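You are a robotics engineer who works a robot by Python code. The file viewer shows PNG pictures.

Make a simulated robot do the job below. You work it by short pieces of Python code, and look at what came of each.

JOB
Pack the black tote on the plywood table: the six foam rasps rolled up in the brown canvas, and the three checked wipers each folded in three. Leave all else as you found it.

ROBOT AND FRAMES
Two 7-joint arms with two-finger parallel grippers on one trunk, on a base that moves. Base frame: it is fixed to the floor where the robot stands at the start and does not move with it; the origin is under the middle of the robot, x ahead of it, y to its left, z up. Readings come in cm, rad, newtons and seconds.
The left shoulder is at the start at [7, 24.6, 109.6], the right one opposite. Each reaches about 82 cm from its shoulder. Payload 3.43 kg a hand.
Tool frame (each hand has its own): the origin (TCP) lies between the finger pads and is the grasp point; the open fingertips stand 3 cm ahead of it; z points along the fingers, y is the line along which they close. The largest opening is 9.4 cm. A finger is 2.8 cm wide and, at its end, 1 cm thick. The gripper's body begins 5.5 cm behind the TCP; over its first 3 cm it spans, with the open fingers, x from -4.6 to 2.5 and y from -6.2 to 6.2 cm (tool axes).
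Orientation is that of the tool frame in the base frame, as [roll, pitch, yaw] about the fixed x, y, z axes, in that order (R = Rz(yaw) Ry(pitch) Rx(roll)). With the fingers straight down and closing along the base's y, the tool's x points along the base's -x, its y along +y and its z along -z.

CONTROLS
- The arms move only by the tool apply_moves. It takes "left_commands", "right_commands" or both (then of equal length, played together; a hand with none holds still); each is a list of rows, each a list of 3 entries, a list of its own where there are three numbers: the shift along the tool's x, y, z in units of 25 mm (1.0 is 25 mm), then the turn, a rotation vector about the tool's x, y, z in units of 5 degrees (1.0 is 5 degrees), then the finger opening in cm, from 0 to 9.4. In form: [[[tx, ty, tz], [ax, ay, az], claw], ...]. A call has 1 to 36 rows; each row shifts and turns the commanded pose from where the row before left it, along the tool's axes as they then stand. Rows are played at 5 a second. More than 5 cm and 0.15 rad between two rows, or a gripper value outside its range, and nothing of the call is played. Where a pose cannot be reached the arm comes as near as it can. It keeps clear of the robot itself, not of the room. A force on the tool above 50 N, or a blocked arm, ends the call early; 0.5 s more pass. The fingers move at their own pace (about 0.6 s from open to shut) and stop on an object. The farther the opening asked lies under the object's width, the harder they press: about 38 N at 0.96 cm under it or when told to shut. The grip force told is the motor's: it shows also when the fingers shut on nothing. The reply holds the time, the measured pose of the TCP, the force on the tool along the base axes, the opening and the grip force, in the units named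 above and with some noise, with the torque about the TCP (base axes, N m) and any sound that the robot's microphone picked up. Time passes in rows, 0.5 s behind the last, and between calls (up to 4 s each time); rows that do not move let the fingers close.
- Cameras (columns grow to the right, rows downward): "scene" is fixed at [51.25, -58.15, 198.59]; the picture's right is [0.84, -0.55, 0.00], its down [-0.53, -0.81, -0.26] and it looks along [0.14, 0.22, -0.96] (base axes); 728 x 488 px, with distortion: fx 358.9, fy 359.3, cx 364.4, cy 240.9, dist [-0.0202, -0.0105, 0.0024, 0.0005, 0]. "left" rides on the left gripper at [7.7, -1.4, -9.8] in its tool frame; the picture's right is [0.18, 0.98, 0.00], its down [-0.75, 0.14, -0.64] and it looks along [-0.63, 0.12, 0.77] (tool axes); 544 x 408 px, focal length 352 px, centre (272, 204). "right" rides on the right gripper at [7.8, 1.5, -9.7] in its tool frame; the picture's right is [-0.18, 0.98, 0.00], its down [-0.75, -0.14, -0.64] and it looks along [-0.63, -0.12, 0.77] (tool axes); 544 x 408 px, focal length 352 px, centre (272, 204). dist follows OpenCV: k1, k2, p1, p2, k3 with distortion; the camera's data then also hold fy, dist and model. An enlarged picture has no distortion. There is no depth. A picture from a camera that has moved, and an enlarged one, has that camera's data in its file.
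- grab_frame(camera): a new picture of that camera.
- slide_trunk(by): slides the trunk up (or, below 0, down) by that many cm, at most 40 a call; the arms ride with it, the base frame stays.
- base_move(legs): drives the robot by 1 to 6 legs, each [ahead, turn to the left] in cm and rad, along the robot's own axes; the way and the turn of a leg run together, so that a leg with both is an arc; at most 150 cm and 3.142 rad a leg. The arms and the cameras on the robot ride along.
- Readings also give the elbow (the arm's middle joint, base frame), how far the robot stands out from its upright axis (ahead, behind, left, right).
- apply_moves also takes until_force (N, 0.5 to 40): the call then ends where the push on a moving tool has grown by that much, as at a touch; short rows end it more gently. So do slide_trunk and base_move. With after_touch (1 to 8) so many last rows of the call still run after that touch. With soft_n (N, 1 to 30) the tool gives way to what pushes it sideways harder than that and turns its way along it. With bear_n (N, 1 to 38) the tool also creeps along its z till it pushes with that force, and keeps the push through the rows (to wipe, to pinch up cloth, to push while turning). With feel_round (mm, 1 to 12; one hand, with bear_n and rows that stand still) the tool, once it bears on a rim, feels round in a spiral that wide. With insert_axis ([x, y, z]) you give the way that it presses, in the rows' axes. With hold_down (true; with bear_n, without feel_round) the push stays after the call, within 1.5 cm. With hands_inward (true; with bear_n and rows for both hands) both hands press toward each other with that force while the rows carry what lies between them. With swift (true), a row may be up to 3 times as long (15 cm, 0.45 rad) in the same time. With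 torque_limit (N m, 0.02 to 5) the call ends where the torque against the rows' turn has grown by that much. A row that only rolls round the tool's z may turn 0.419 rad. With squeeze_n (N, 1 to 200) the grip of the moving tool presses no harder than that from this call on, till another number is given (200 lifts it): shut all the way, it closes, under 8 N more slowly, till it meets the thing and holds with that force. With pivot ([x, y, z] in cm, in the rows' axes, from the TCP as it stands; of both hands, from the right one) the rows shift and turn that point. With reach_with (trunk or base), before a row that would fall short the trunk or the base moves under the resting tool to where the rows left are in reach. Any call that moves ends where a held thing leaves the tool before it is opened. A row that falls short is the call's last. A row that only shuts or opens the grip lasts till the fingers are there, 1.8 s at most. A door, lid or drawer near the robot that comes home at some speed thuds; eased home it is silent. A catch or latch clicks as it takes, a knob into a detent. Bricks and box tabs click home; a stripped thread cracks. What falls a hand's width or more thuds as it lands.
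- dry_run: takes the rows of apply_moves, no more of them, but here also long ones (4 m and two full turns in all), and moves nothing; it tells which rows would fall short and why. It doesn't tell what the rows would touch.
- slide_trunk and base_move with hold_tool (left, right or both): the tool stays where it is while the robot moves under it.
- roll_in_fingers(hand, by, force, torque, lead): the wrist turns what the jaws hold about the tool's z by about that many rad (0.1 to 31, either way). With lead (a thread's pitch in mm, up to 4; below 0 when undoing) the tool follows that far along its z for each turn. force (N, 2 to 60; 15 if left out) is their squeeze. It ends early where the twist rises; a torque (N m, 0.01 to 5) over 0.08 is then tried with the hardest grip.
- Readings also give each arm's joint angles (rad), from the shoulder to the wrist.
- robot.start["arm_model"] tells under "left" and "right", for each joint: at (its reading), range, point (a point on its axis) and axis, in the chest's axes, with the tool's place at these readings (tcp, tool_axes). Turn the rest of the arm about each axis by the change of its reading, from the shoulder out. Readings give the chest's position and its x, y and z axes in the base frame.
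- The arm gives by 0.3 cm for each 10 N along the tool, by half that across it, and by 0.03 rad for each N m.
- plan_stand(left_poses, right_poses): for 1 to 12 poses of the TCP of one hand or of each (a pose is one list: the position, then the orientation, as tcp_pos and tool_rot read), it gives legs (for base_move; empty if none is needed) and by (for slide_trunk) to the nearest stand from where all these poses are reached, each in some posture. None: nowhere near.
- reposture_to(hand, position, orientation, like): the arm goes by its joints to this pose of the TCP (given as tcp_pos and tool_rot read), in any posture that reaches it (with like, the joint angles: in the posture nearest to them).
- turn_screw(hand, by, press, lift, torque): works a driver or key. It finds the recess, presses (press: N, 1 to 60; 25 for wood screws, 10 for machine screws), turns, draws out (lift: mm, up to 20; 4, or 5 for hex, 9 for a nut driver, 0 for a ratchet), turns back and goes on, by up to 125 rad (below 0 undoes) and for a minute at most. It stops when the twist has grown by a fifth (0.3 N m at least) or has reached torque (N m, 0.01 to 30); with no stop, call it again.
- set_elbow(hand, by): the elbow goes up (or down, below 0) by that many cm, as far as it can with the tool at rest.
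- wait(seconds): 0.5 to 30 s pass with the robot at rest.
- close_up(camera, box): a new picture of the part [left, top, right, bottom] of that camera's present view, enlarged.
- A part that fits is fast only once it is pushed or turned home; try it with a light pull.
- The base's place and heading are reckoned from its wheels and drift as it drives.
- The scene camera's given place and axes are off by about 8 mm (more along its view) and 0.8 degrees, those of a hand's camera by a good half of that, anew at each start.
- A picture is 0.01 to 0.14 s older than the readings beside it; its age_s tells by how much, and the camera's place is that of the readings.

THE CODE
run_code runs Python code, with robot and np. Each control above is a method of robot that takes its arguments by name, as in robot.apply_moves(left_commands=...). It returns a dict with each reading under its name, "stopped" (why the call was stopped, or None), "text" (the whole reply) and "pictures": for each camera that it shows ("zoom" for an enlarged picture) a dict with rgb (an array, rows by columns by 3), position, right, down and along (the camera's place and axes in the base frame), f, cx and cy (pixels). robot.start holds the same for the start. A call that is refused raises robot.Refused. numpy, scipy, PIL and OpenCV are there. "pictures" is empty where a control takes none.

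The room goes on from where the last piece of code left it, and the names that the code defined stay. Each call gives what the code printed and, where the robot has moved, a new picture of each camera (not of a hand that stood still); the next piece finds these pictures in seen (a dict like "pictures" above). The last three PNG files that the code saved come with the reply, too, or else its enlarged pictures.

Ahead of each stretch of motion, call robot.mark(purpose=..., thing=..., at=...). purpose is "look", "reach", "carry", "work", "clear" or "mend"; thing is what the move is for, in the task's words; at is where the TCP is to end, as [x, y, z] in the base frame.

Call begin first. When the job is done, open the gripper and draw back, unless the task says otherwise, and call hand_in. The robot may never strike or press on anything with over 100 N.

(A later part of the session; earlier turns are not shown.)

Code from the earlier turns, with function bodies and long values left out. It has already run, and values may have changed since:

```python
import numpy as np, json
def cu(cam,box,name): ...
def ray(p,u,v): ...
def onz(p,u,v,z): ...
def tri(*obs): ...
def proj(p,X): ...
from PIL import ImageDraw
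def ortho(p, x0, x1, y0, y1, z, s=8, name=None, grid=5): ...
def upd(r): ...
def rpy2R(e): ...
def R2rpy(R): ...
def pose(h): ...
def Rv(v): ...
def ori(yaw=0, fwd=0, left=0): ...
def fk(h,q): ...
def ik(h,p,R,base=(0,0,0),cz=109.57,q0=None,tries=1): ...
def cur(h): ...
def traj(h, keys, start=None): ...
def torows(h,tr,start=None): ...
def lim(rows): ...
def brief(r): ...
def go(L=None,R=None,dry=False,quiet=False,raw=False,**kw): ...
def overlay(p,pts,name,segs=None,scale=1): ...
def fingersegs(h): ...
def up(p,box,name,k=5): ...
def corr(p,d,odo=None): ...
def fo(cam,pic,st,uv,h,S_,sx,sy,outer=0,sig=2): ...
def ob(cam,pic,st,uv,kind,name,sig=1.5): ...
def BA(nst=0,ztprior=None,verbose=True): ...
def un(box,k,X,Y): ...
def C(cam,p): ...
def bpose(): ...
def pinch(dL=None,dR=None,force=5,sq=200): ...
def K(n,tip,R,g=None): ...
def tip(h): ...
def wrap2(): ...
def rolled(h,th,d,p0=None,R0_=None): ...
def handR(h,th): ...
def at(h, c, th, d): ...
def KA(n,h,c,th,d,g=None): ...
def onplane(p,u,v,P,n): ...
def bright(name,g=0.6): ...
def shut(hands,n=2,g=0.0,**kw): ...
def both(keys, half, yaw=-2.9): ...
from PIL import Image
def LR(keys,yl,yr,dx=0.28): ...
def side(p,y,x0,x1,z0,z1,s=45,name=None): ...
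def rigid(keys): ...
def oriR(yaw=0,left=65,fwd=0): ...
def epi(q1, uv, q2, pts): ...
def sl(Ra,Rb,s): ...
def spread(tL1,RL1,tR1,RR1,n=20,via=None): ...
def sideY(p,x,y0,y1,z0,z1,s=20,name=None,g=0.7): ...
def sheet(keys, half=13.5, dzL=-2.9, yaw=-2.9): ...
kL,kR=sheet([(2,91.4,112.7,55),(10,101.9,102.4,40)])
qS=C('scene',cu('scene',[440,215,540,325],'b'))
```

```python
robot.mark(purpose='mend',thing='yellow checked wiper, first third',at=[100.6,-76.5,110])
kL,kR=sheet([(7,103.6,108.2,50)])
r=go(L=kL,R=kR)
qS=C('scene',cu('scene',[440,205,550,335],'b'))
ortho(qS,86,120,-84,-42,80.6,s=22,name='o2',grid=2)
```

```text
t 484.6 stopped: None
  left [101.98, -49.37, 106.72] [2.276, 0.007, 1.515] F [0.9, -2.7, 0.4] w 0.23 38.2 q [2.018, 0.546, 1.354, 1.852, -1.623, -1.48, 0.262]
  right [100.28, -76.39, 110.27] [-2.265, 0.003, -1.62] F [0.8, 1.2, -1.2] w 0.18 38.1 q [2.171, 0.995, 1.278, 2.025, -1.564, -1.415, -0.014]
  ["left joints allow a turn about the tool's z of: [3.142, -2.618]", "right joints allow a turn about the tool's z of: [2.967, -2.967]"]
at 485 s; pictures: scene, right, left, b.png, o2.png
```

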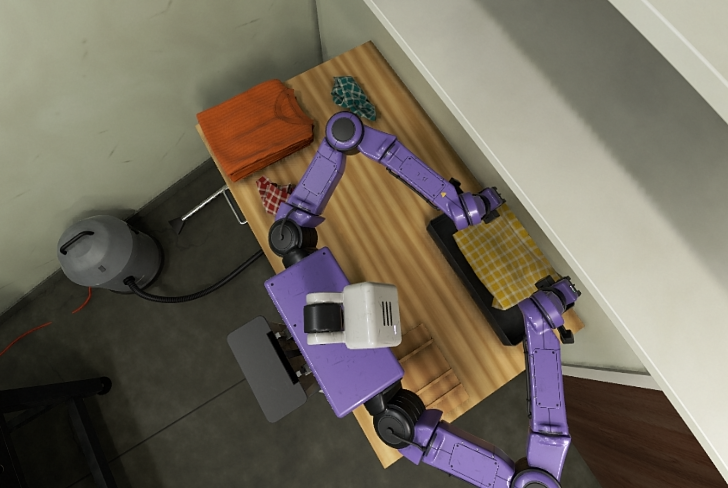

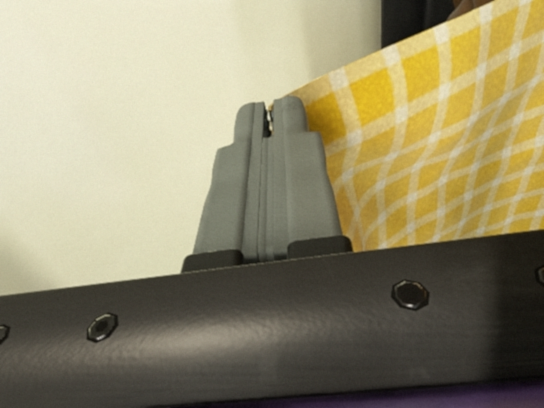

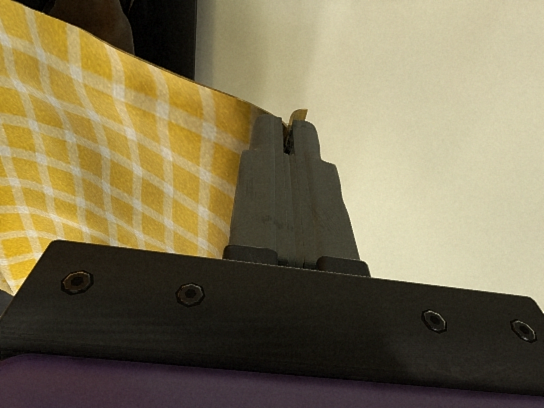

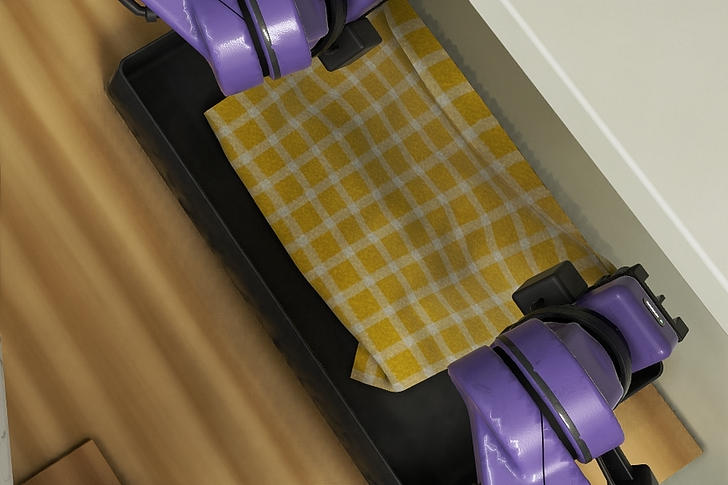

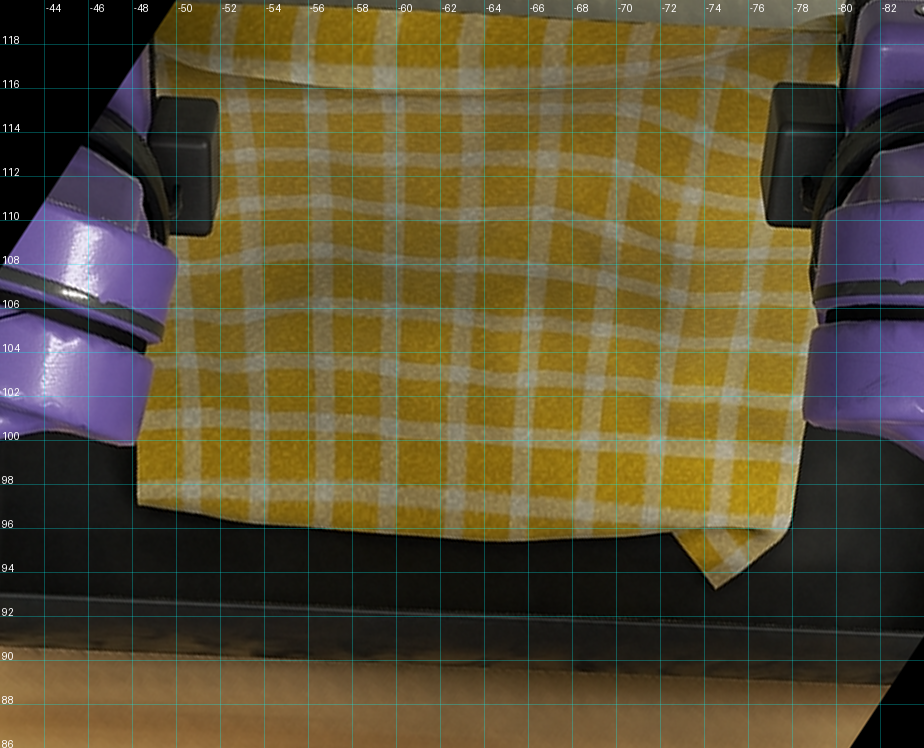

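```python
kL,kR=sheet([(5,98.5,114.5,57),(5,92.0,117.5,60)])
r=go(L=kL,R=kR)
upd(robot.wait(seconds=1.5))
qS=C('scene',cu('scene',[430,205,540,335],'b'))
ortho(qS,86,112,-84,-42,84.5,s=22,name='o2',grid=2)
```

```text
t 487.3 stopped: None
  left [90.23, -49.32, 115.67] [2.101, 0.004, 1.517] F [1.6, -3.2, 0.9] w 0.23 38.6 q [2.307, 0.632, 1.435, 2.204, -1.424, -1.733, 0.559]
  right [88.4, -76.41, 119.07] [-2.094, 0.002, -1.621] F [1.3, 1.3, -2.0] w 0.18 37.6 q [2.477, 1.199, 1.363, 2.368, -1.358, -1.67, 0.154]
  ["left joints allow a turn about the tool's z of: [3.491, -2.443]", "right joints allow a turn about the tool's z of: [2.793, -3.142]"]
at 489 s; pictures: scene, right, left, b.png, o2.png
```

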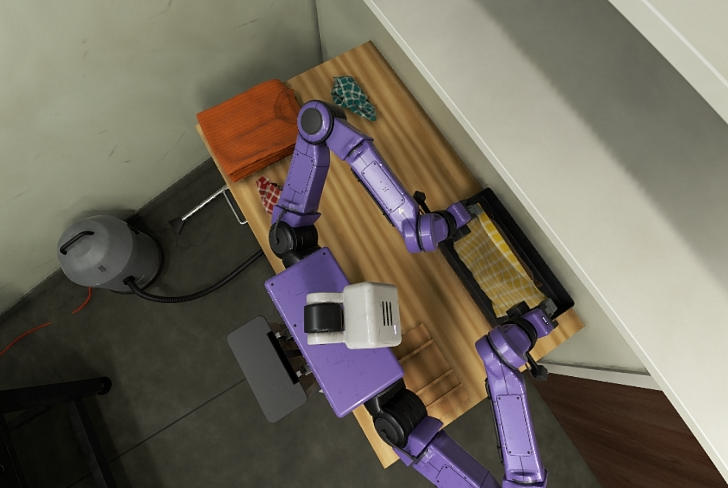

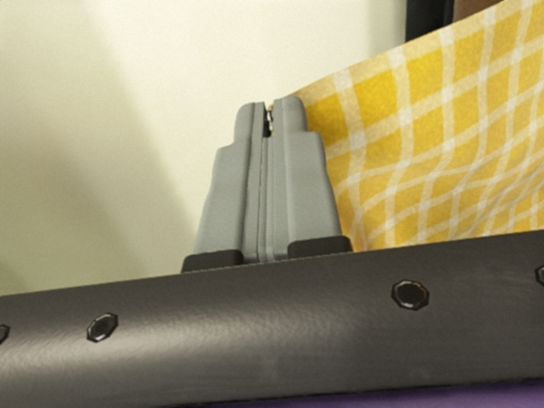

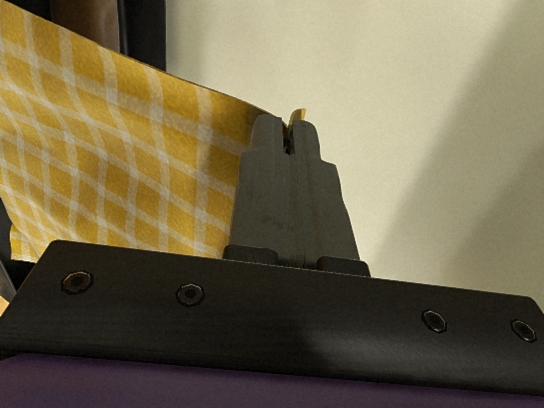

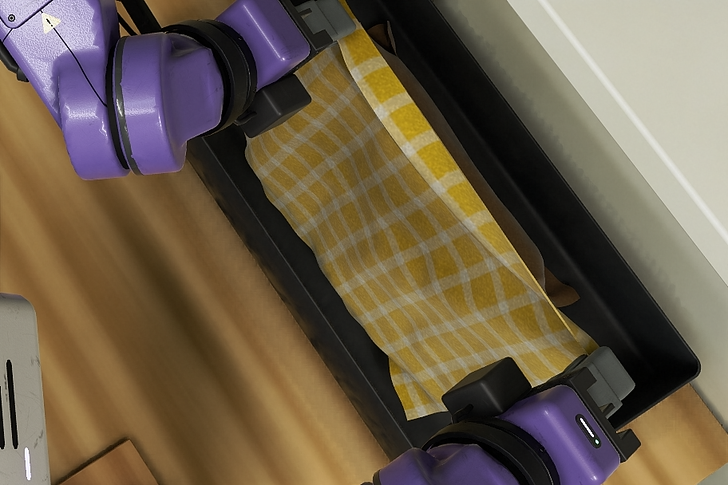

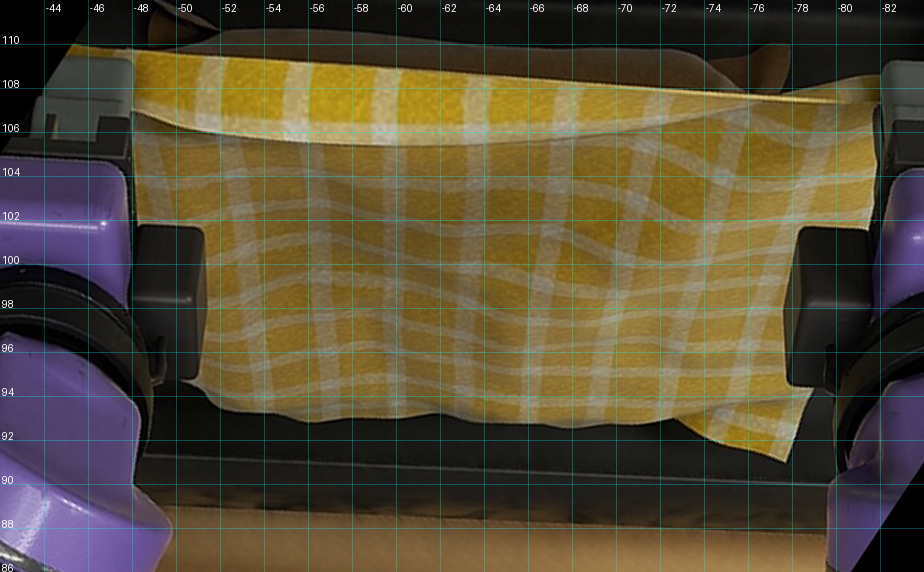

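```python
import time
def sim2d(path,L=33.0,c=1.5,mu=0.45,crease=(2.2,70),x0=None,floor=80.3,wall=90.0,rim=88.0,drag=0.02,snaps=(),T_end=1.0,roll=(104.3,84),ds=1.0):
    # path: list of (t,x,z,lean); node 0 at fingertips
    N=int(round(L/ds))+1; ds=L/(N-1); g=981.; B=g*c**3; ks=1.5e6; kc=6e5; dt=3e-4; th=0.2
    P=np.array(path,float); X=np.stack([np.full(N,P[0,1]),P[0,2]-np.arange(N)*ds],1); V=np.zeros_like(X)
    a0=np.zeros(N-2); 
    if crease: 
        i=N-2-int(round(crease[0]/ds)); a0[i]=np.radians(crease[1])*0.6; a0[i-1]=np.radians(crease[1])*0.4
    out=[]; snaps=list(snaps); t=-0.6; I,J=np.triu_indices(N-1,3); step=0
    while t<P[-1,0]+T_end:
        x,z,f=[np.interp(t,P[:,0],P[:,k]) for k in(1,2,3)]
        Xn=np.array([x,z]); V[0]=0; X[0]=Xn
        E=X[1:]-X[:-1]; l=np.hypot(E[:,0],E[:,1]); T=E/l[:,None]; Nn=np.stack([-T[:,1],T[:,0]],1)
        dv=((V[1:]-V[:-1])*T).sum(1)
        fs=(ks*(l-ds)+150*dv)[:,None]*T; F=np.zeros_like(X); F[:-1]+=fs; F[1:]-=fs; F[:,1]-=g*ds
        ang=np.arctan2(T[:-1,0]*T[1:,1]-T[:-1,1]*T[1:,0],(T[:-1]*T[1:]).sum(1))
        w=((V[1:]-V[:-1])*Nn).sum(1)/l
        M=B/ds*((ang-a0)+0.01*(w[1:]-w[:-1]))
        tq=np.zeros(N-1); tq[:-1]+=M; tq[1:]-=M
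        tq[0]+=-B/ds*2*(np.arctan2(T[0,0],-T[0,1])-np.radians(f))
        fb=(tq/l)[:,None]*Nn; F[1:]+=fb; F[:-1]-=fb
        Nv=np.vstack([Nn,Nn[-1]]); vn=(V*Nv).sum(1); F-=(drag*np.abs(vn)*vn+1.0*vn)[:,None]*Nv*ds*2+V*(8 if t<0 else 0.3)
        pen=np.maximum(floor+th/2-X[:,1],0); fn=np.maximum(kc*pen-300*V[:,1]*(pen>0),0); F[:,1]+=fn; F[:,0]-=np.clip(V[:,0]*1500,-mu*fn,mu*fn)
        for (cx,top,r) in((wall-0.4,rim-0.4,0.6),(roll[0]+2,roll[1]-2,2.0)):
            D=X-np.stack([np.full(N,cx),np.minimum(X[:,1],top)],1); d=np.hypot(D[:,0],D[:,1])+1e-9; pen=np.maximum(r-d,0)
            if pen.any():
                n=D/d[:,None]; fn=kc*pen*0.3; tt=np.stack([-n[:,1],n[:,0]],1); vt=(V*tt).sum(1)
                F+=fn[:,None]*n-np.clip(vt*1000,-mu*fn,mu*fn)[:,None]*tt
        if step%30==0:
            Dm=np.hypot(X[:,None,0]-X[None,:-1,0],X[:,None,1]-X[None,:-1,1]); ii,jj=np.nonzero((Dm<1.8)&(np.abs(np.arange(N)[:,None]-np.arange(N-1)[None]-0.5)>2))
        if len(ii):
            u=np.clip(((X[ii]-X[jj])*T[jj]).sum(1)/l[jj],0,1); D=X[ii]-X[jj]-u[:,None]*E[jj]; d=np.hypot(D[:,0],D[:,1])+1e-9; pen=np.maximum(0.3-d,0)
            m=pen>0
            if m.any():
                i2,j2,u2=ii[m],jj[m],u[m][:,None]; n=D[m]/d[m][:,None]; vr=V[i2]-V[j2]*(1-u2)-V[j2+1]*u2; tt=np.stack([-n[:,1],n[:,0]],1)
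                fn=np.maximum(1e5*pen[m]-50*(vr*n).sum(1),0); ff=fn[:,None]*n-np.clip((vr*tt).sum(1)*300,-0.6*fn,0.6*fn)[:,None]*tt
                np.add.at(F,i2,ff); np.add.at(F,j2,-ff*(1-u2)); np.add.at(F,j2+1,-ff*u2)
        V+=F/ds*dt; V[0]=0; X=X+V*dt; t+=dt; step+=1
        if snaps and t>=snaps[0]: out.append(X.copy()); snaps.pop(0)
    out.append(X.copy()); return out
def draw(outs,name='o',s=11):
    W,H=30*s,42*s; I=Image.new('RGB',(W*len(outs),H),'white'); D=ImageDraw.Draw(I)
    for k,o in enumerate(outs):
        f=lambda x,z:(k*W+(x-82)*s,(121-z)*s)
        D.line([f(89.8,88),f(89.8,80.3),f(112,80.3)],fill='black',width=2); D.rectangle([f(104.3,84),f(111,80.3)],outline='brown')
        for x in range(90,106,5): D.text(f(x,80),str(x),fill='black')
        for j,X in enumerate(o):
            col=['#bbbbbb','#88aaff','#33aa33','#ff9900','#aa33aa','#00aaaa'][j%6] if j<len(o)-1 else 'red'
            D.line([f(*p) for p in X],fill=col,width=2)
    I.save(name+'.png')
t0=time.time()
p1=[(0,93.2,122.6,66),(0.4,92.8,120.5,64),(1.4,91.3,114.4,57),(2.4,91.3,114.4,57),(2.8,91.4,112.7,55),(4.8,101.9,102.4,40),(5.5,101.9,102.4,40),(6.9,103.6,108.2,50)]
o1=sim2d(p1,snaps=(0,2.4,3.3,5.5),T_end=0.6); print(time.time()-t0)
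print(np.round(o1[3][[2,5,8,11,14,17,20,23,26,29,31,33]],1)); print(np.round(o1[4][[2,5,8,11,14,17,20,23,26,29,31,33]],1))
draw([o1])
```

```text
2.326545238494873
[[102.  100.4]
 [101.9  97.3]
 [101.7  94.3]
 [101.5  91.3]
 [101.3  88.3]
 [101.1  85.3]
 [100.5  82.3]
 [ 98.4  80.4]
 [ 95.4  80.4]
 [ 92.5  81. ]
 [ 90.9  80.5]
 [ 92.9  80.4]]
[[103.7 106.2]
 [103.5 103.1]
 [103.3 100.1]
 [103.1  97.1]
 [102.9  94. ]
 [102.6  91. ]
 [102.3  88. ]
 [101.9  85. ]
 [100.9  82.2]
 [ 98.6  80.4]
 [ 96.6  80.5]
 [ 94.6  80.4]]
at 489 s; pictures: o.png
```

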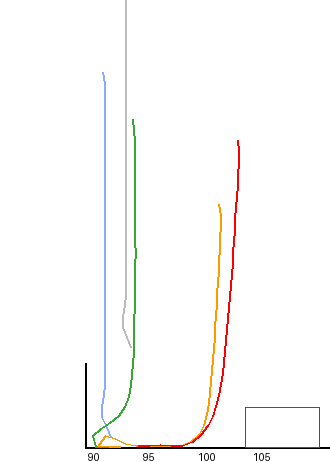

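```python
outs=[]
for cr,pp in[(70,[(0,86.5,116,58),(1.0,94,111,52),(2.0,102.5,104.5,42)]),(100,[(0,86.5,116,58),(1.0,94,111,52),(2.0,102.5,104.5,42)]),
             (100,[(0,87,117,58),(0.7,93,113,52),(1.5,102.5,104.5,42)]),(100,[(0,87,116,58),(1.5,97,113,52),(3.0,102.5,104.5,42)])]:
    Tn=pp[-1][0]
    o=sim2d(pp,crease=(2.2,cr),snaps=(0,Tn*0.4,Tn*0.6,Tn*0.8,Tn,Tn+0.3),T_end=1.2); outs.append(o); print(np.round(o[-1][[23,26,29,31,33]],1).tolist())
draw(outs)
```

```text
[[89.1, 87.5], [88.0, 84.8], [86.6, 82.1], [87.0, 80.4], [89.0, 80.4]]
[[89.1, 87.6], [88.1, 84.7], [86.8, 82.1], [87.0, 80.4], [89.0, 80.4]]
[[89.1, 87.6], [88.1, 84.7], [86.8, 82.1], [87.0, 80.4], [89.0, 80.4]]
[[91.1, 85.3], [88.3, 84.3], [86.4, 81.9], [87.0, 80.4], [89.0, 80.4]]
at 489 s; pictures: o.png
```

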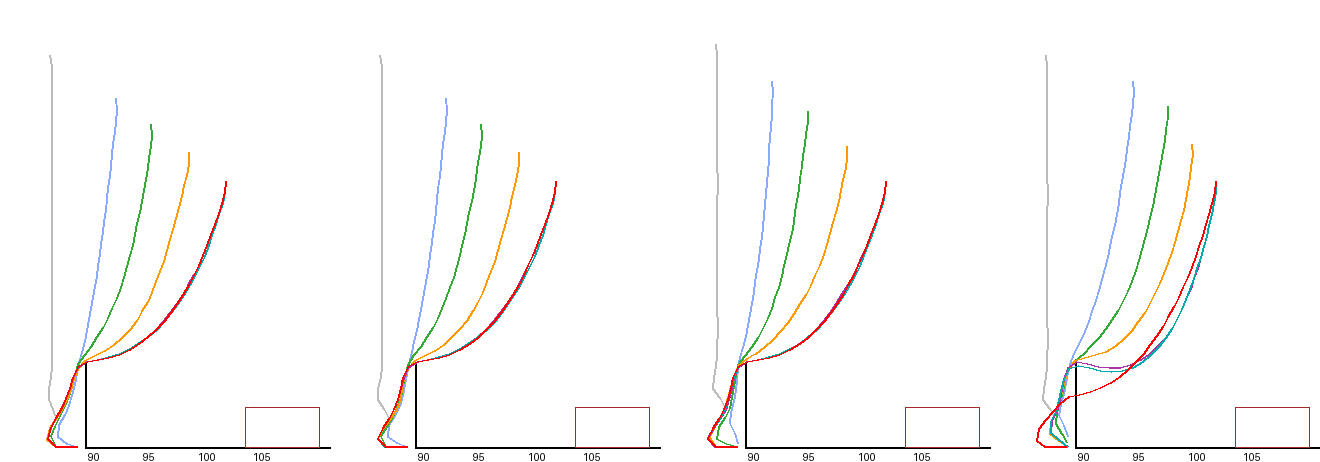

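```python
import re
outs=[]
cases=[(90,[(0,87.5,119,60),(1.5,99,114,55),(3.0,107,105,45),(3.6,107,104,45)]),
       (90,[(0,87.5,119,60),(1.2,98,113,55),(2.4,105,104,45),(3.4,109,103,45)]),
       (50,[(0,91,116,58),(0.5,91.5,113.4,56),(2.0,99,112.3,55),(3.0,102,105,45)]),
       (90,[(0,91,116,58),(0.5,91.5,113.0,56),(2.0,99,111.5,55),(3.0,102,105,45)])]
for cr,pp in cases:
    Tn=pp[-1][0]
    o=sim2d(pp,crease=(2.2,cr),snaps=(0,Tn*0.4,Tn*0.6,Tn*0.8,Tn,Tn+0.3),T_end=1.2,ds=0.75); outs.append(o); print(np.round(o[-1][[-14,-10,-6,-3,-1]],1).tolist())
draw(outs)
```

```text
[[103.4, 81.0], [100.5, 80.4], [97.5, 80.4], [95.4, 80.4], [93.9, 80.4]]
[[94.0, 87.1], [91.1, 87.8], [88.7, 87.0], [88.6, 84.9], [89.0, 83.5]]
[[103.4, 81.6], [100.9, 80.4], [97.9, 80.4], [95.6, 80.4], [94.1, 80.4]]
[[102.9, 81.6], [100.4, 80.4], [97.5, 81.2], [97.2, 80.4], [98.7, 80.4]]
at 489 s; pictures: o.png
```

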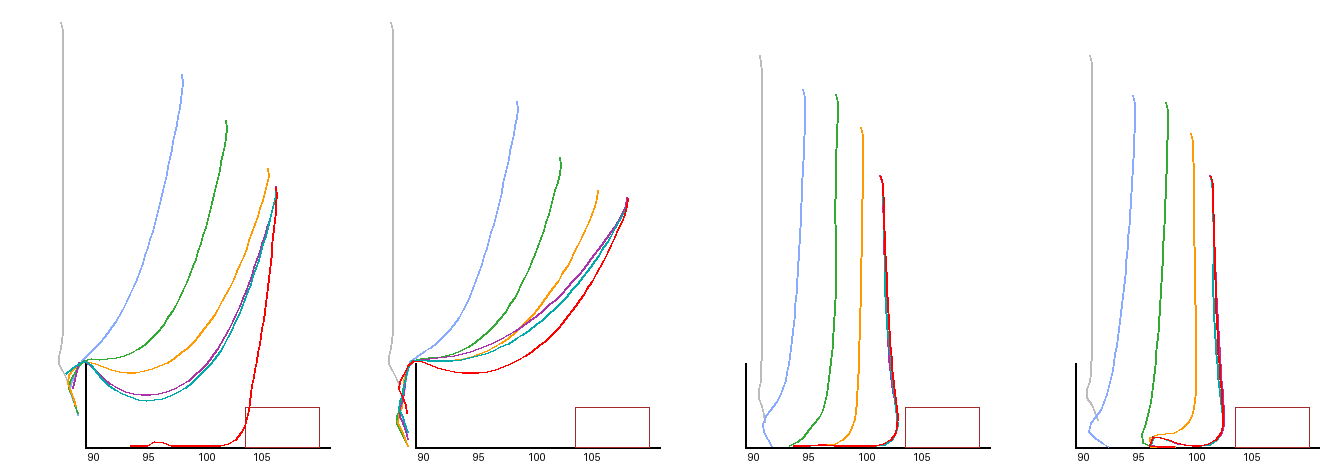

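```python
kL,kR=sheet([(4,91.5,122.6,65),(4,86.5,122.3,62),(3,86.8,118.3,59)])
r=go(L=kL,R=kR,quiet=True)
kL,kR=sheet([(2,89.5,118.2,59),(6,99,113.8,55),(6,105,106.5,46)])
r=go(L=kL,R=kR)
qS=C('scene',cu('scene',[430,200,550,335],'b'))
```

```text
t 495.0 stopped: None
  left [103.58, -49.41, 105.13] [2.342, 0.004, 1.517] F [1.0, -2.1, 0.7] w 0.23 37.9 q [1.967, 0.515, 1.365, 1.761, -1.585, -1.466, 0.185]
  right [101.86, -76.41, 108.72] [-2.335, 0.003, -1.623] F [0.5, 0.8, -0.7] w 0.18 38.0 q [2.138, 0.944, 1.267, 1.937, -1.515, -1.4, -0.063]
  ["left joints allow a turn about the tool's z of: [3.142, -2.793]", "right joints allow a turn about the tool's z of: [2.967, -2.793]"]
at 495 s; pictures: scene, right, left, b.png
```

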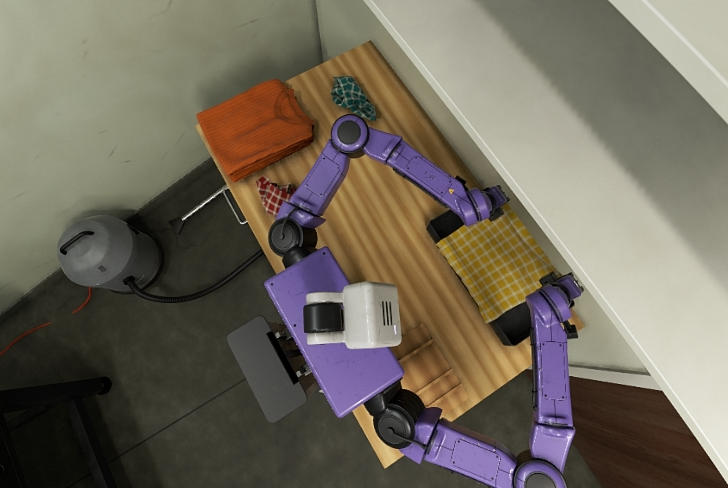

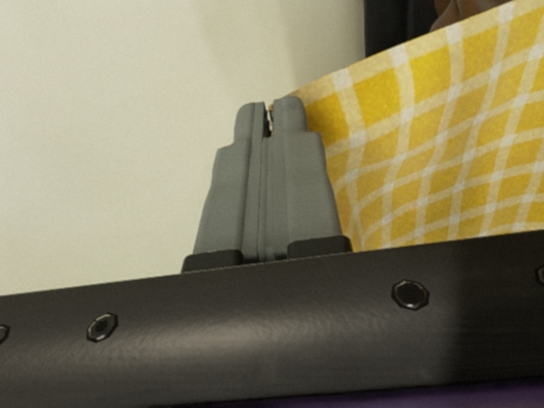

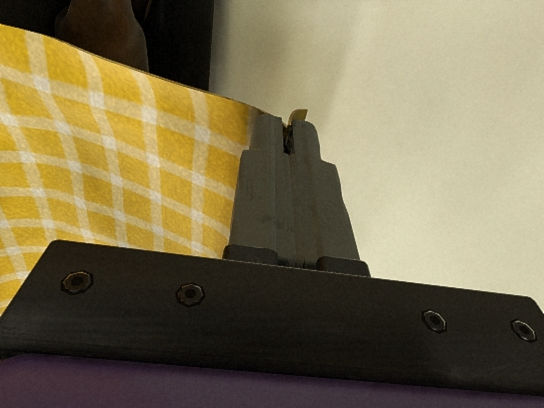

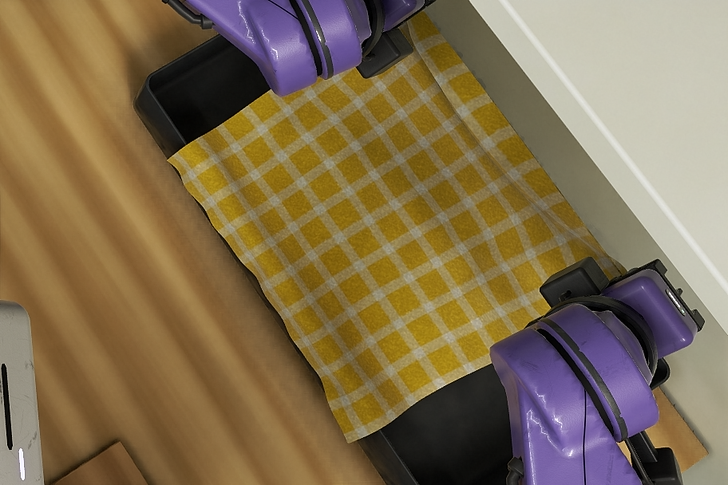

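```python
ortho(qS,84,120,-84,-42,88,s=20,name='o2',grid=2)
# walk along one stripe with 3 cm steps, from the rim upward
def walk(q,pts,z0,zplane,sign):
    o=np.array(q['position']); P=None; out=[]
    for k,(x,y) in enumerate(pts):
        d=np.array([x,y,zplane])-o; d/=np.linalg.norm(d)
        if P is None: P=o+d*(z0-o[2])/d[2]
        else:
            b=d@(o-P); c=(o-P)@(o-P)-9.0; s=np.sqrt(max(b*b-c,0)); P=o+d*(-b-sign[k]*s)
        out.append(P)
    return np.round(out,1)
```

```text
at 495 s; pictures: o2.png
```

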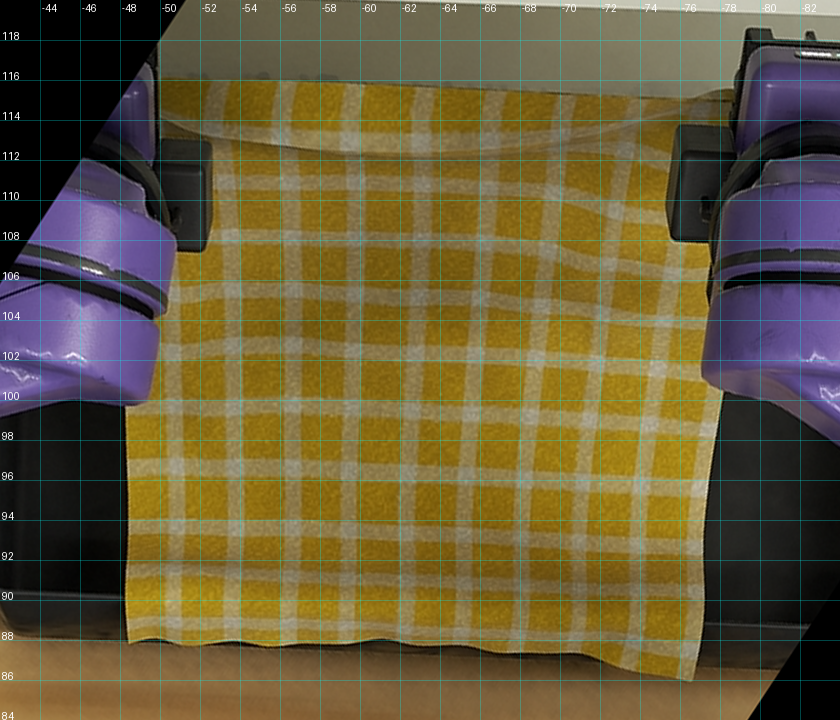

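```python
pts=[(88.5,-62.3),(91.1,-62.3),(93.3,-62.3),(96.4,-62.3),(99.4,-62.5),(102.4,-62.6),(105.2,-62.7),(108,-62.9),(110.7,-63),(113,-63.1)]
print(walk(qS,pts,87.8,88,[0,-1,-1,1,1,1,1,1,1,1]))
print(walk(qS,pts,87.8,88,[0,1,-1,1,1,1,1,1,1,1]))
base=[(0,86.8,118.3,59),(0.4,89.5,118.2,59),(1.6,99,113.8,55),(2.8,105,106.5,46),(3.5,105,106.5,46)]
outs=[]
for ext in([(5,108,108,55)],[(5,104,101.5,45)],[(4.5,107.5,108.5,55),(6,104.5,104,45)],[(5,109,104,55)]):
    pp=base+ext; Tn=pp[-1][0]
    o=sim2d(pp,crease=(2.2,70),snaps=(3.5,4.2,4.6,5.0,5.5),T_end=0.8,ds=0.75); outs.append(o); print(np.round(o[-1][[-14,-10,-6,-3,-1]],1).tolist())
draw(outs)
```

```text
[[ 88.6 -62.3  87.8]
 [ 91.5 -62.3  87. ]
 [ 94.2 -62.4  85.7]
 [ 96.6 -62.3  87.4]
 [ 98.7 -62.5  89.6]
 [100.6 -62.5  91.9]
 [102.  -62.5  94.6]
 [103.2 -62.6  97.3]
 [104.2 -62.6 100.2]
 [104.5 -62.5 103.1]]
[[ 88.6 -62.3  87.8]
 [ 90.3 -62.2  90.3]
 [ 93.  -62.3  88.9]
 [ 95.2 -62.2  90.8]
 [ 97.2 -62.3  93.1]
 [ 98.9 -62.4  95.6]
 [100.2 -62.4  98.3]
 [101.3 -62.4 101.1]
 [102.1 -62.4 104. ]
 [102.4 -62.4 107. ]]
[[105.8, 84.8], [104.3, 82.2], [102.3, 80.4], [100.1, 80.4], [98.6, 80.4]]
[[96.7, 80.4], [93.7, 80.4], [93.3, 81.6], [95.3, 80.7], [96.8, 80.7]]
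[[101.9, 80.9], [99.1, 80.4], [96.1, 80.4], [93.9, 80.4], [92.4, 80.4]]
[[104.0, 81.5], [101.4, 80.4], [98.4, 80.4], [96.2, 80.4], [94.7, 80.4]]
at 495 s; pictures: o.png
```

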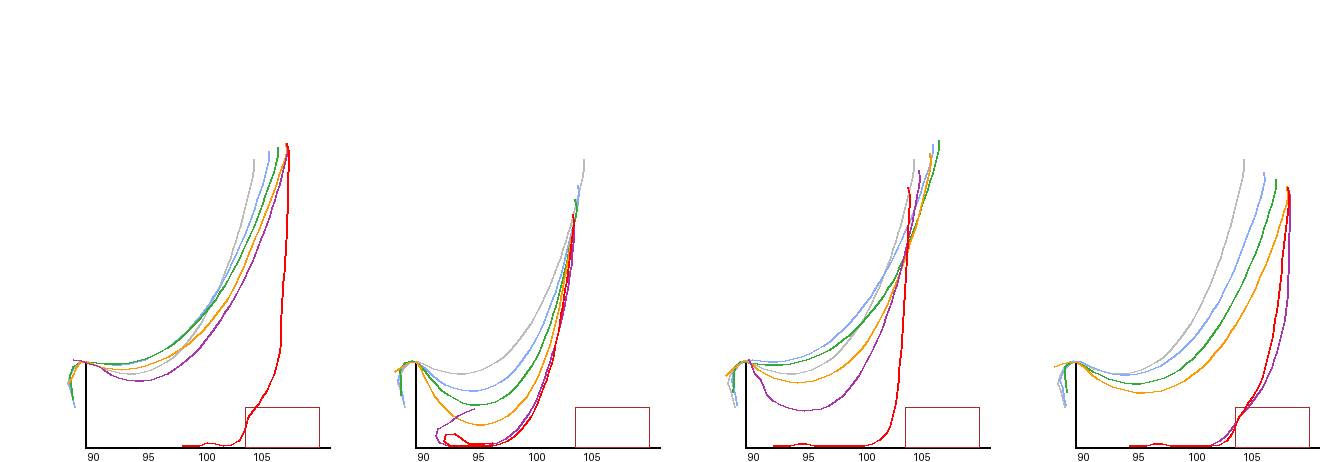

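```python
kL,kR=sheet([(6,107.7,106.3,54)])
r=go(L=kL,R=kR)
qS=C('scene',cu('scene',[430,200,550,335],'b'))
ortho(qS,84,112,-84,-42,88,s=20,name='o2',grid=2)
```

```text
t 497.0 stopped: None
  left [106.0, -49.39, 104.65] [2.21, 0.003, 1.517] F [0.7, -2.7, 0.8] w 0.23 38.0 q [1.939, 0.508, 1.325, 1.751, -1.796, -1.381, 0.232]
  right [104.3, -76.35, 108.22] [-2.197, 0.0, -1.621] F [0.6, 0.8, -1.1] w 0.18 38.7 q [2.093, 0.934, 1.243, 1.934, -1.752, -1.285, -0.01]
  ["left joints allow a turn about the tool's z of: [3.316, -2.793]", "right joints allow a turn about the tool's z of: [2.967, -2.967]"]
at 497 s; pictures: scene, right, left, b.png, o2.png
```

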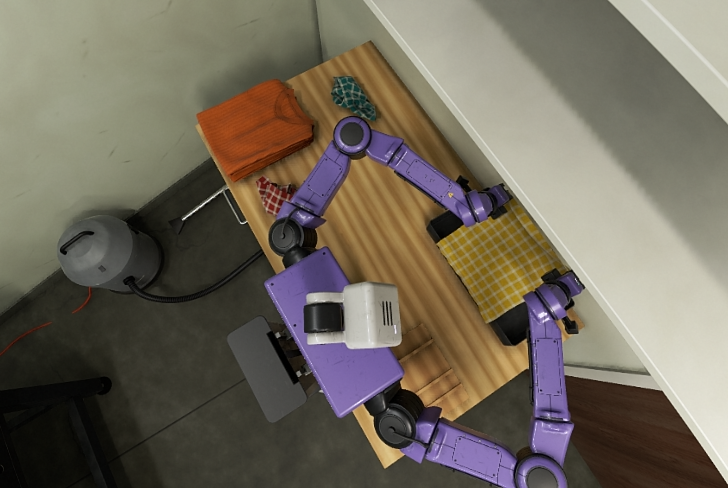

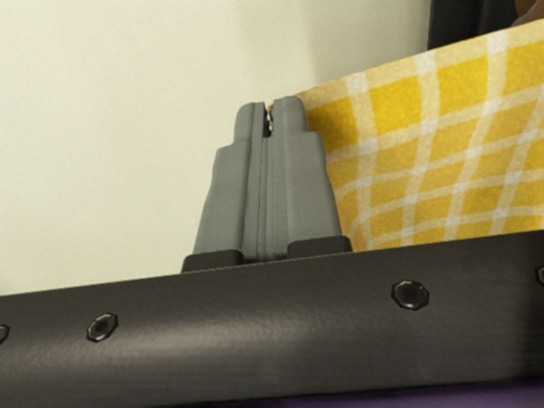

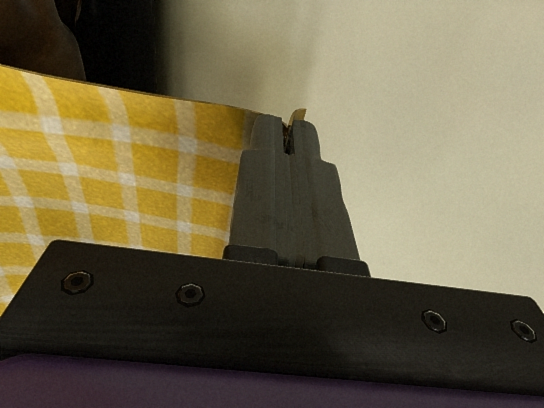

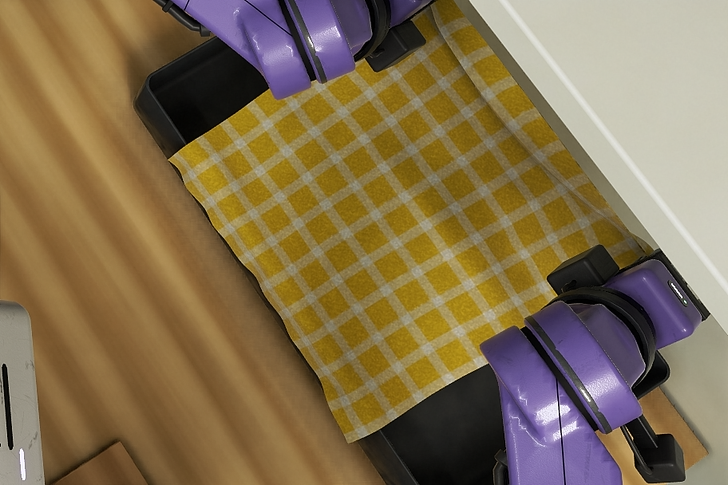

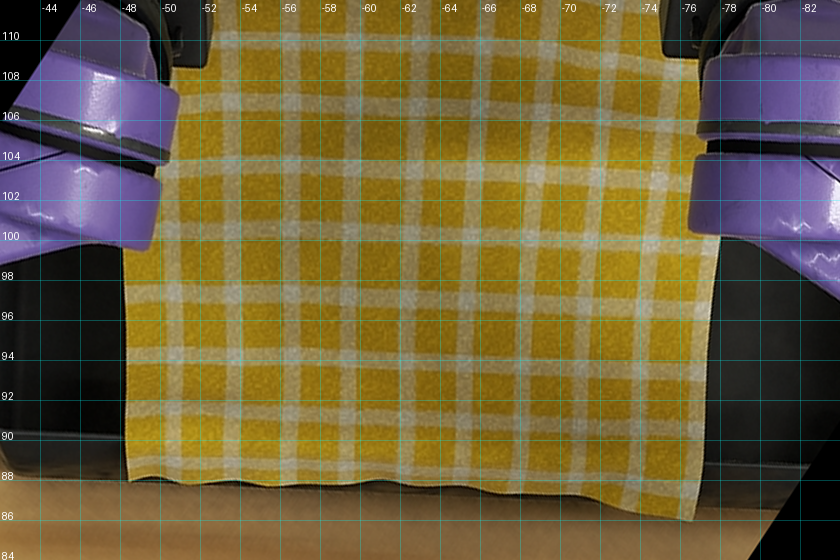

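```python
kL,kR=sheet([(5,110.0,108.1,60)])
go(L=kL,R=kR,dry=True)
r=go(L=kL,R=kR)
qS=C('scene',cu('scene',[430,200,550,335],'b'))
ortho(qS,84,112,-84,-42,88,s=20,name='o2',grid=2)
```

```text
{'left_commands': array([0.68, 0.02]), 'right_commands': array([0.68, 0.02])} 5 every row is in reach
t 498.4 stopped: None
  left [108.17, -49.39, 106.15] [2.105, 0.0, 1.515] F [1.0, -3.1, 1.0] w 0.23 38.0 q [1.927, 0.496, 1.326, 1.709, -1.925, -1.339, 0.239]
  right [106.44, -76.41, 109.75] [-2.093, 0.004, -1.621] F [0.2, 1.6, -1.6] w 0.18 38.3 q [2.08, 0.911, 1.244, 1.892, -1.881, -1.216, 0.01]
  ["left joints allow a turn about the tool's z of: [3.316, -3.316]", "right joints allow a turn about the tool's z of: [2.967, -3.142]"]
at 498 s; pictures: scene, right, left, b.png, o2.png
```

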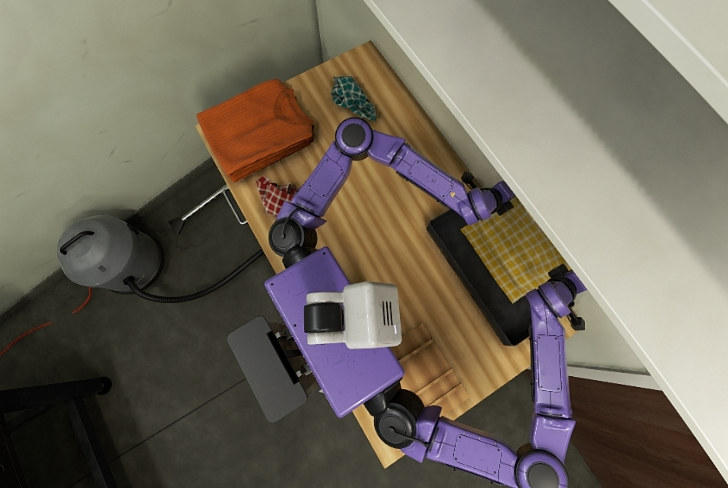

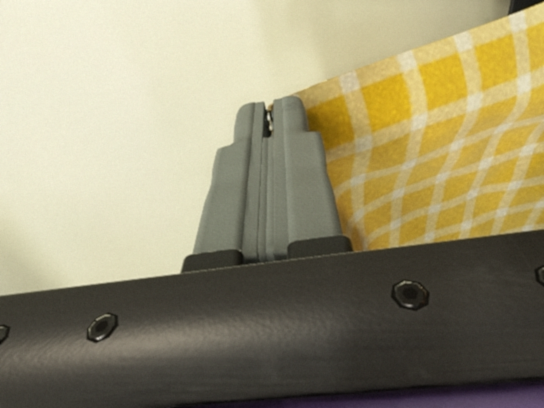

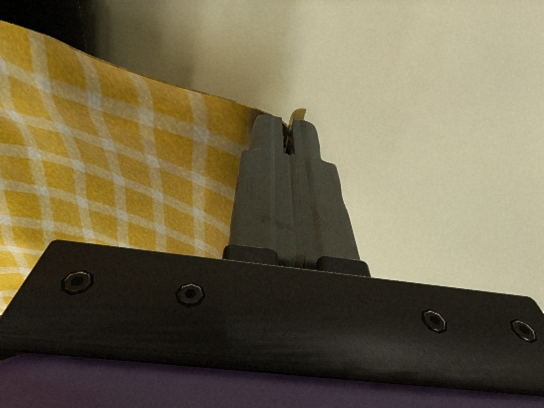

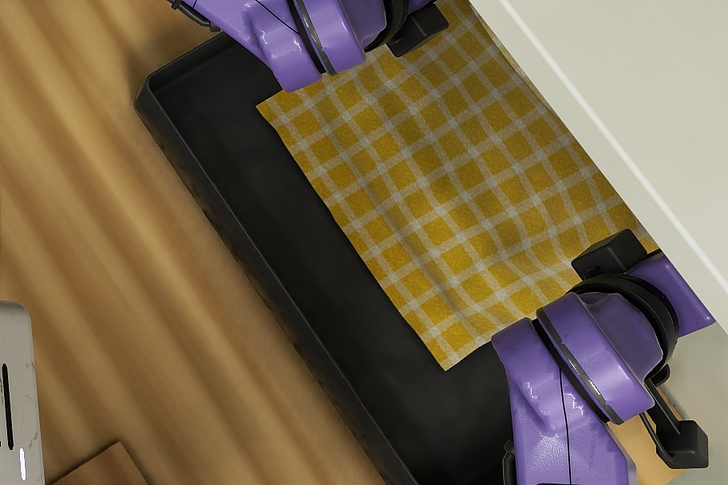

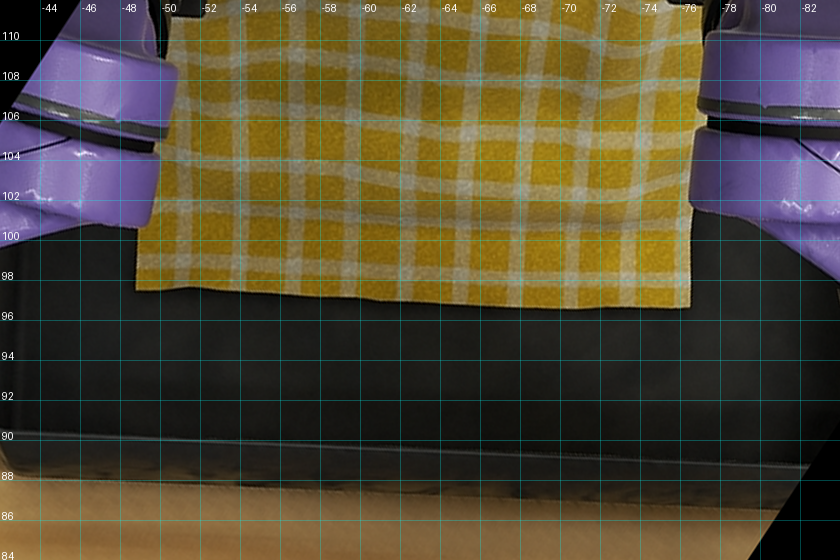

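```python
base=[(0,97,118,60),(1.0,101,114.2,59),(2.2,104,112.3,59),(3.2,110,108.1,60),(3.8,110,108.1,60)]
outs=[]
for mu,c,z in[(0.4,1.5,109.5),(0.8,1.5,109.5),(0.4,1.5,111),(0.8,1.5,111)]:
    pp=[(0,98,118,60),(0.8,99,114,59),(1.8,103,111,59),(2.6,110,108.1,60),(3.0,110,108.1,60),(3.8,104,z,55),(5.8,95.5,z,55)]
    o=sim2d(pp,crease=None,mu=mu,c=c,snaps=(3.0,3.8,4.5,5.2),T_end=0.5,ds=0.75); outs.append(o); print([np.round(x[-1],1).tolist() for x in o])
draw(outs)
```

```text
[[99.0, 80.4], [98.9, 80.4], [98.9, 80.4], [98.8, 80.4], [98.5, 80.4]]
[[99.0, 80.4], [98.9, 80.4], [98.9, 80.4], [98.8, 80.4], [98.5, 80.4]]
[[99.0, 80.4], [99.4, 80.4], [99.4, 80.4], [99.2, 80.4], [98.6, 80.4]]
[[99.0, 80.4], [99.1, 80.4], [99.1, 80.4], [99.0, 80.4], [98.5, 80.4]]
at 498 s; pictures: o.png
```

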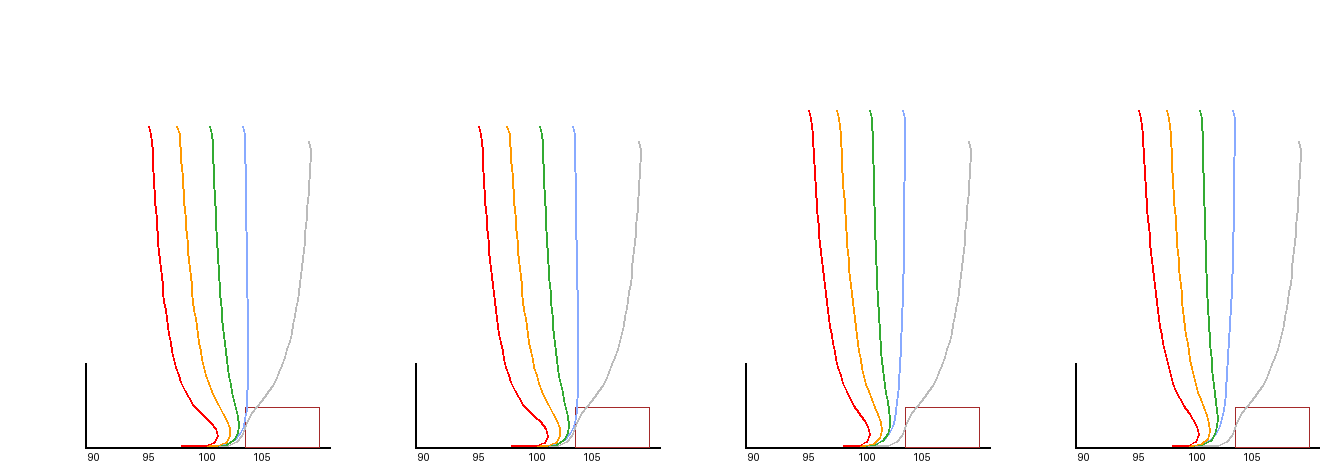

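```python
cu('scene',[462,245,532,315],'b'); bright('b',0.8)
outs=[]
pp=[(0,90.8,116,58),(0.5,91.0,113.6,56),(1.3,95.5,112.4,55),(2.8,102,104.5,45)]
for cr,mu in[(50,0.45),(70,0.45),(70,0.8),(100,0.8)]:
    o=sim2d(pp,crease=(2.2,cr),mu=mu,snaps=(0,0.6,1.0,1.4,2.0),T_end=0.5,ds=0.75); outs.append(o); print(cr,mu,np.round(o[0][[-4,-1]],1).tolist(),np.round(o[-1][[-14,-10,-6,-3,-1]],1).tolist())
draw(outs)
```

```text
50 0.45 [[90.8, 84.8], [91.3, 82.6]] [[98.7, 81.5], [96.0, 80.4], [93.1, 81.3], [91.9, 80.6], [93.4, 80.4]]
70 0.45 [[90.7, 84.8], [91.5, 82.7]] [[98.7, 81.5], [96.1, 80.4], [93.2, 81.1], [92.5, 80.4], [94.0, 80.4]]
70 0.8 [[90.7, 84.8], [91.5, 82.7]] [[98.0, 81.6], [95.3, 80.4], [92.4, 81.1], [91.7, 80.4], [93.2, 80.4]]
100 0.8 [[90.6, 84.8], [91.7, 82.9]] [[97.9, 81.6], [95.3, 80.4], [92.4, 81.0], [91.7, 80.4], [93.2, 80.4]]
at 499 s; pictures: b.png, o.png
```

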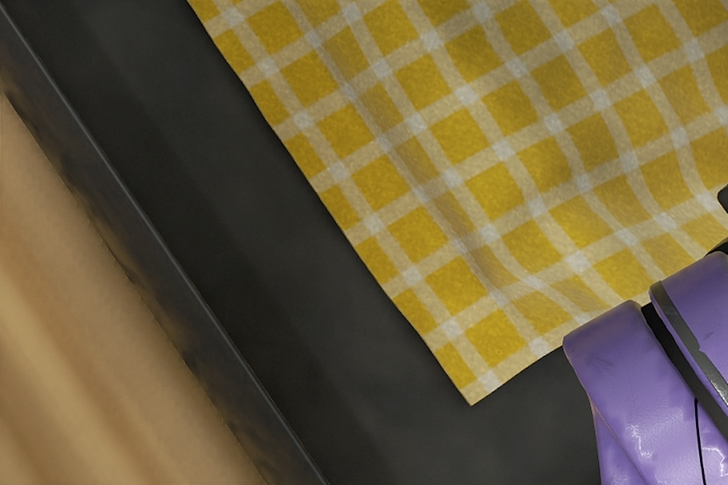

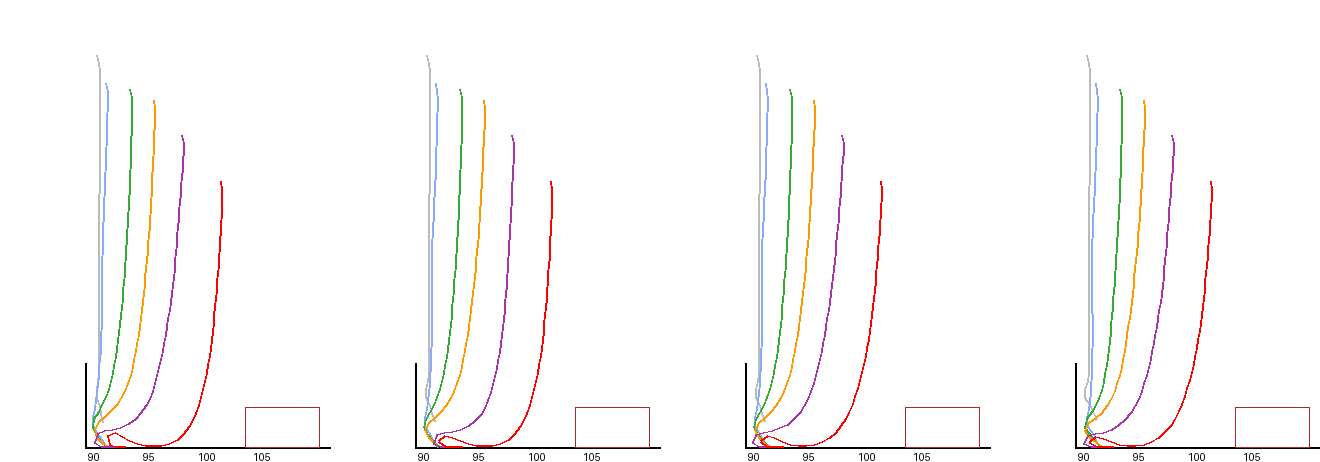

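```python
kL,kR=sheet([(5,104,110.3,57),(5,99.5,110.8,55)])
r=go(L=kL,R=kR,quiet=True)
upd(robot.wait(seconds=5))
qS=C('scene',cu('scene',[430,200,550,335],'c'))
kL,kR=sheet([(4,96,113.5,57),(5,91.0,116.3,59)])
r=go(L=kL,R=kR)
upd(robot.wait(seconds=1))
qS=C('scene',cu('scene',[430,205,540,335],'b'))
ortho(qS,86,112,-84,-42,83.5,s=22,name='o2',grid=2)
```

```text
t 509.3 stopped: None
  left [89.29, -49.26, 114.56] [2.124, 0.005, 1.517] F [1.2, -3.5, 1.0] w 0.23 38.0 q [2.285, 0.637, 1.449, 2.239, -1.407, -1.763, 0.597]
  right [87.47, -76.37, 117.97] [-2.108, 0.002, -1.623] F [1.1, 1.9, -1.5] w 0.18 37.5 q [2.454, 1.227, 1.381, 2.414, -1.349, -1.693, 0.18]
  ["left joints allow a turn about the tool's z of: [3.665, -2.443]", "right joints allow a turn about the tool's z of: [2.793, -3.142]"]
at 510 s; pictures: scene, right, left, c.png, b.png, o2.png
```

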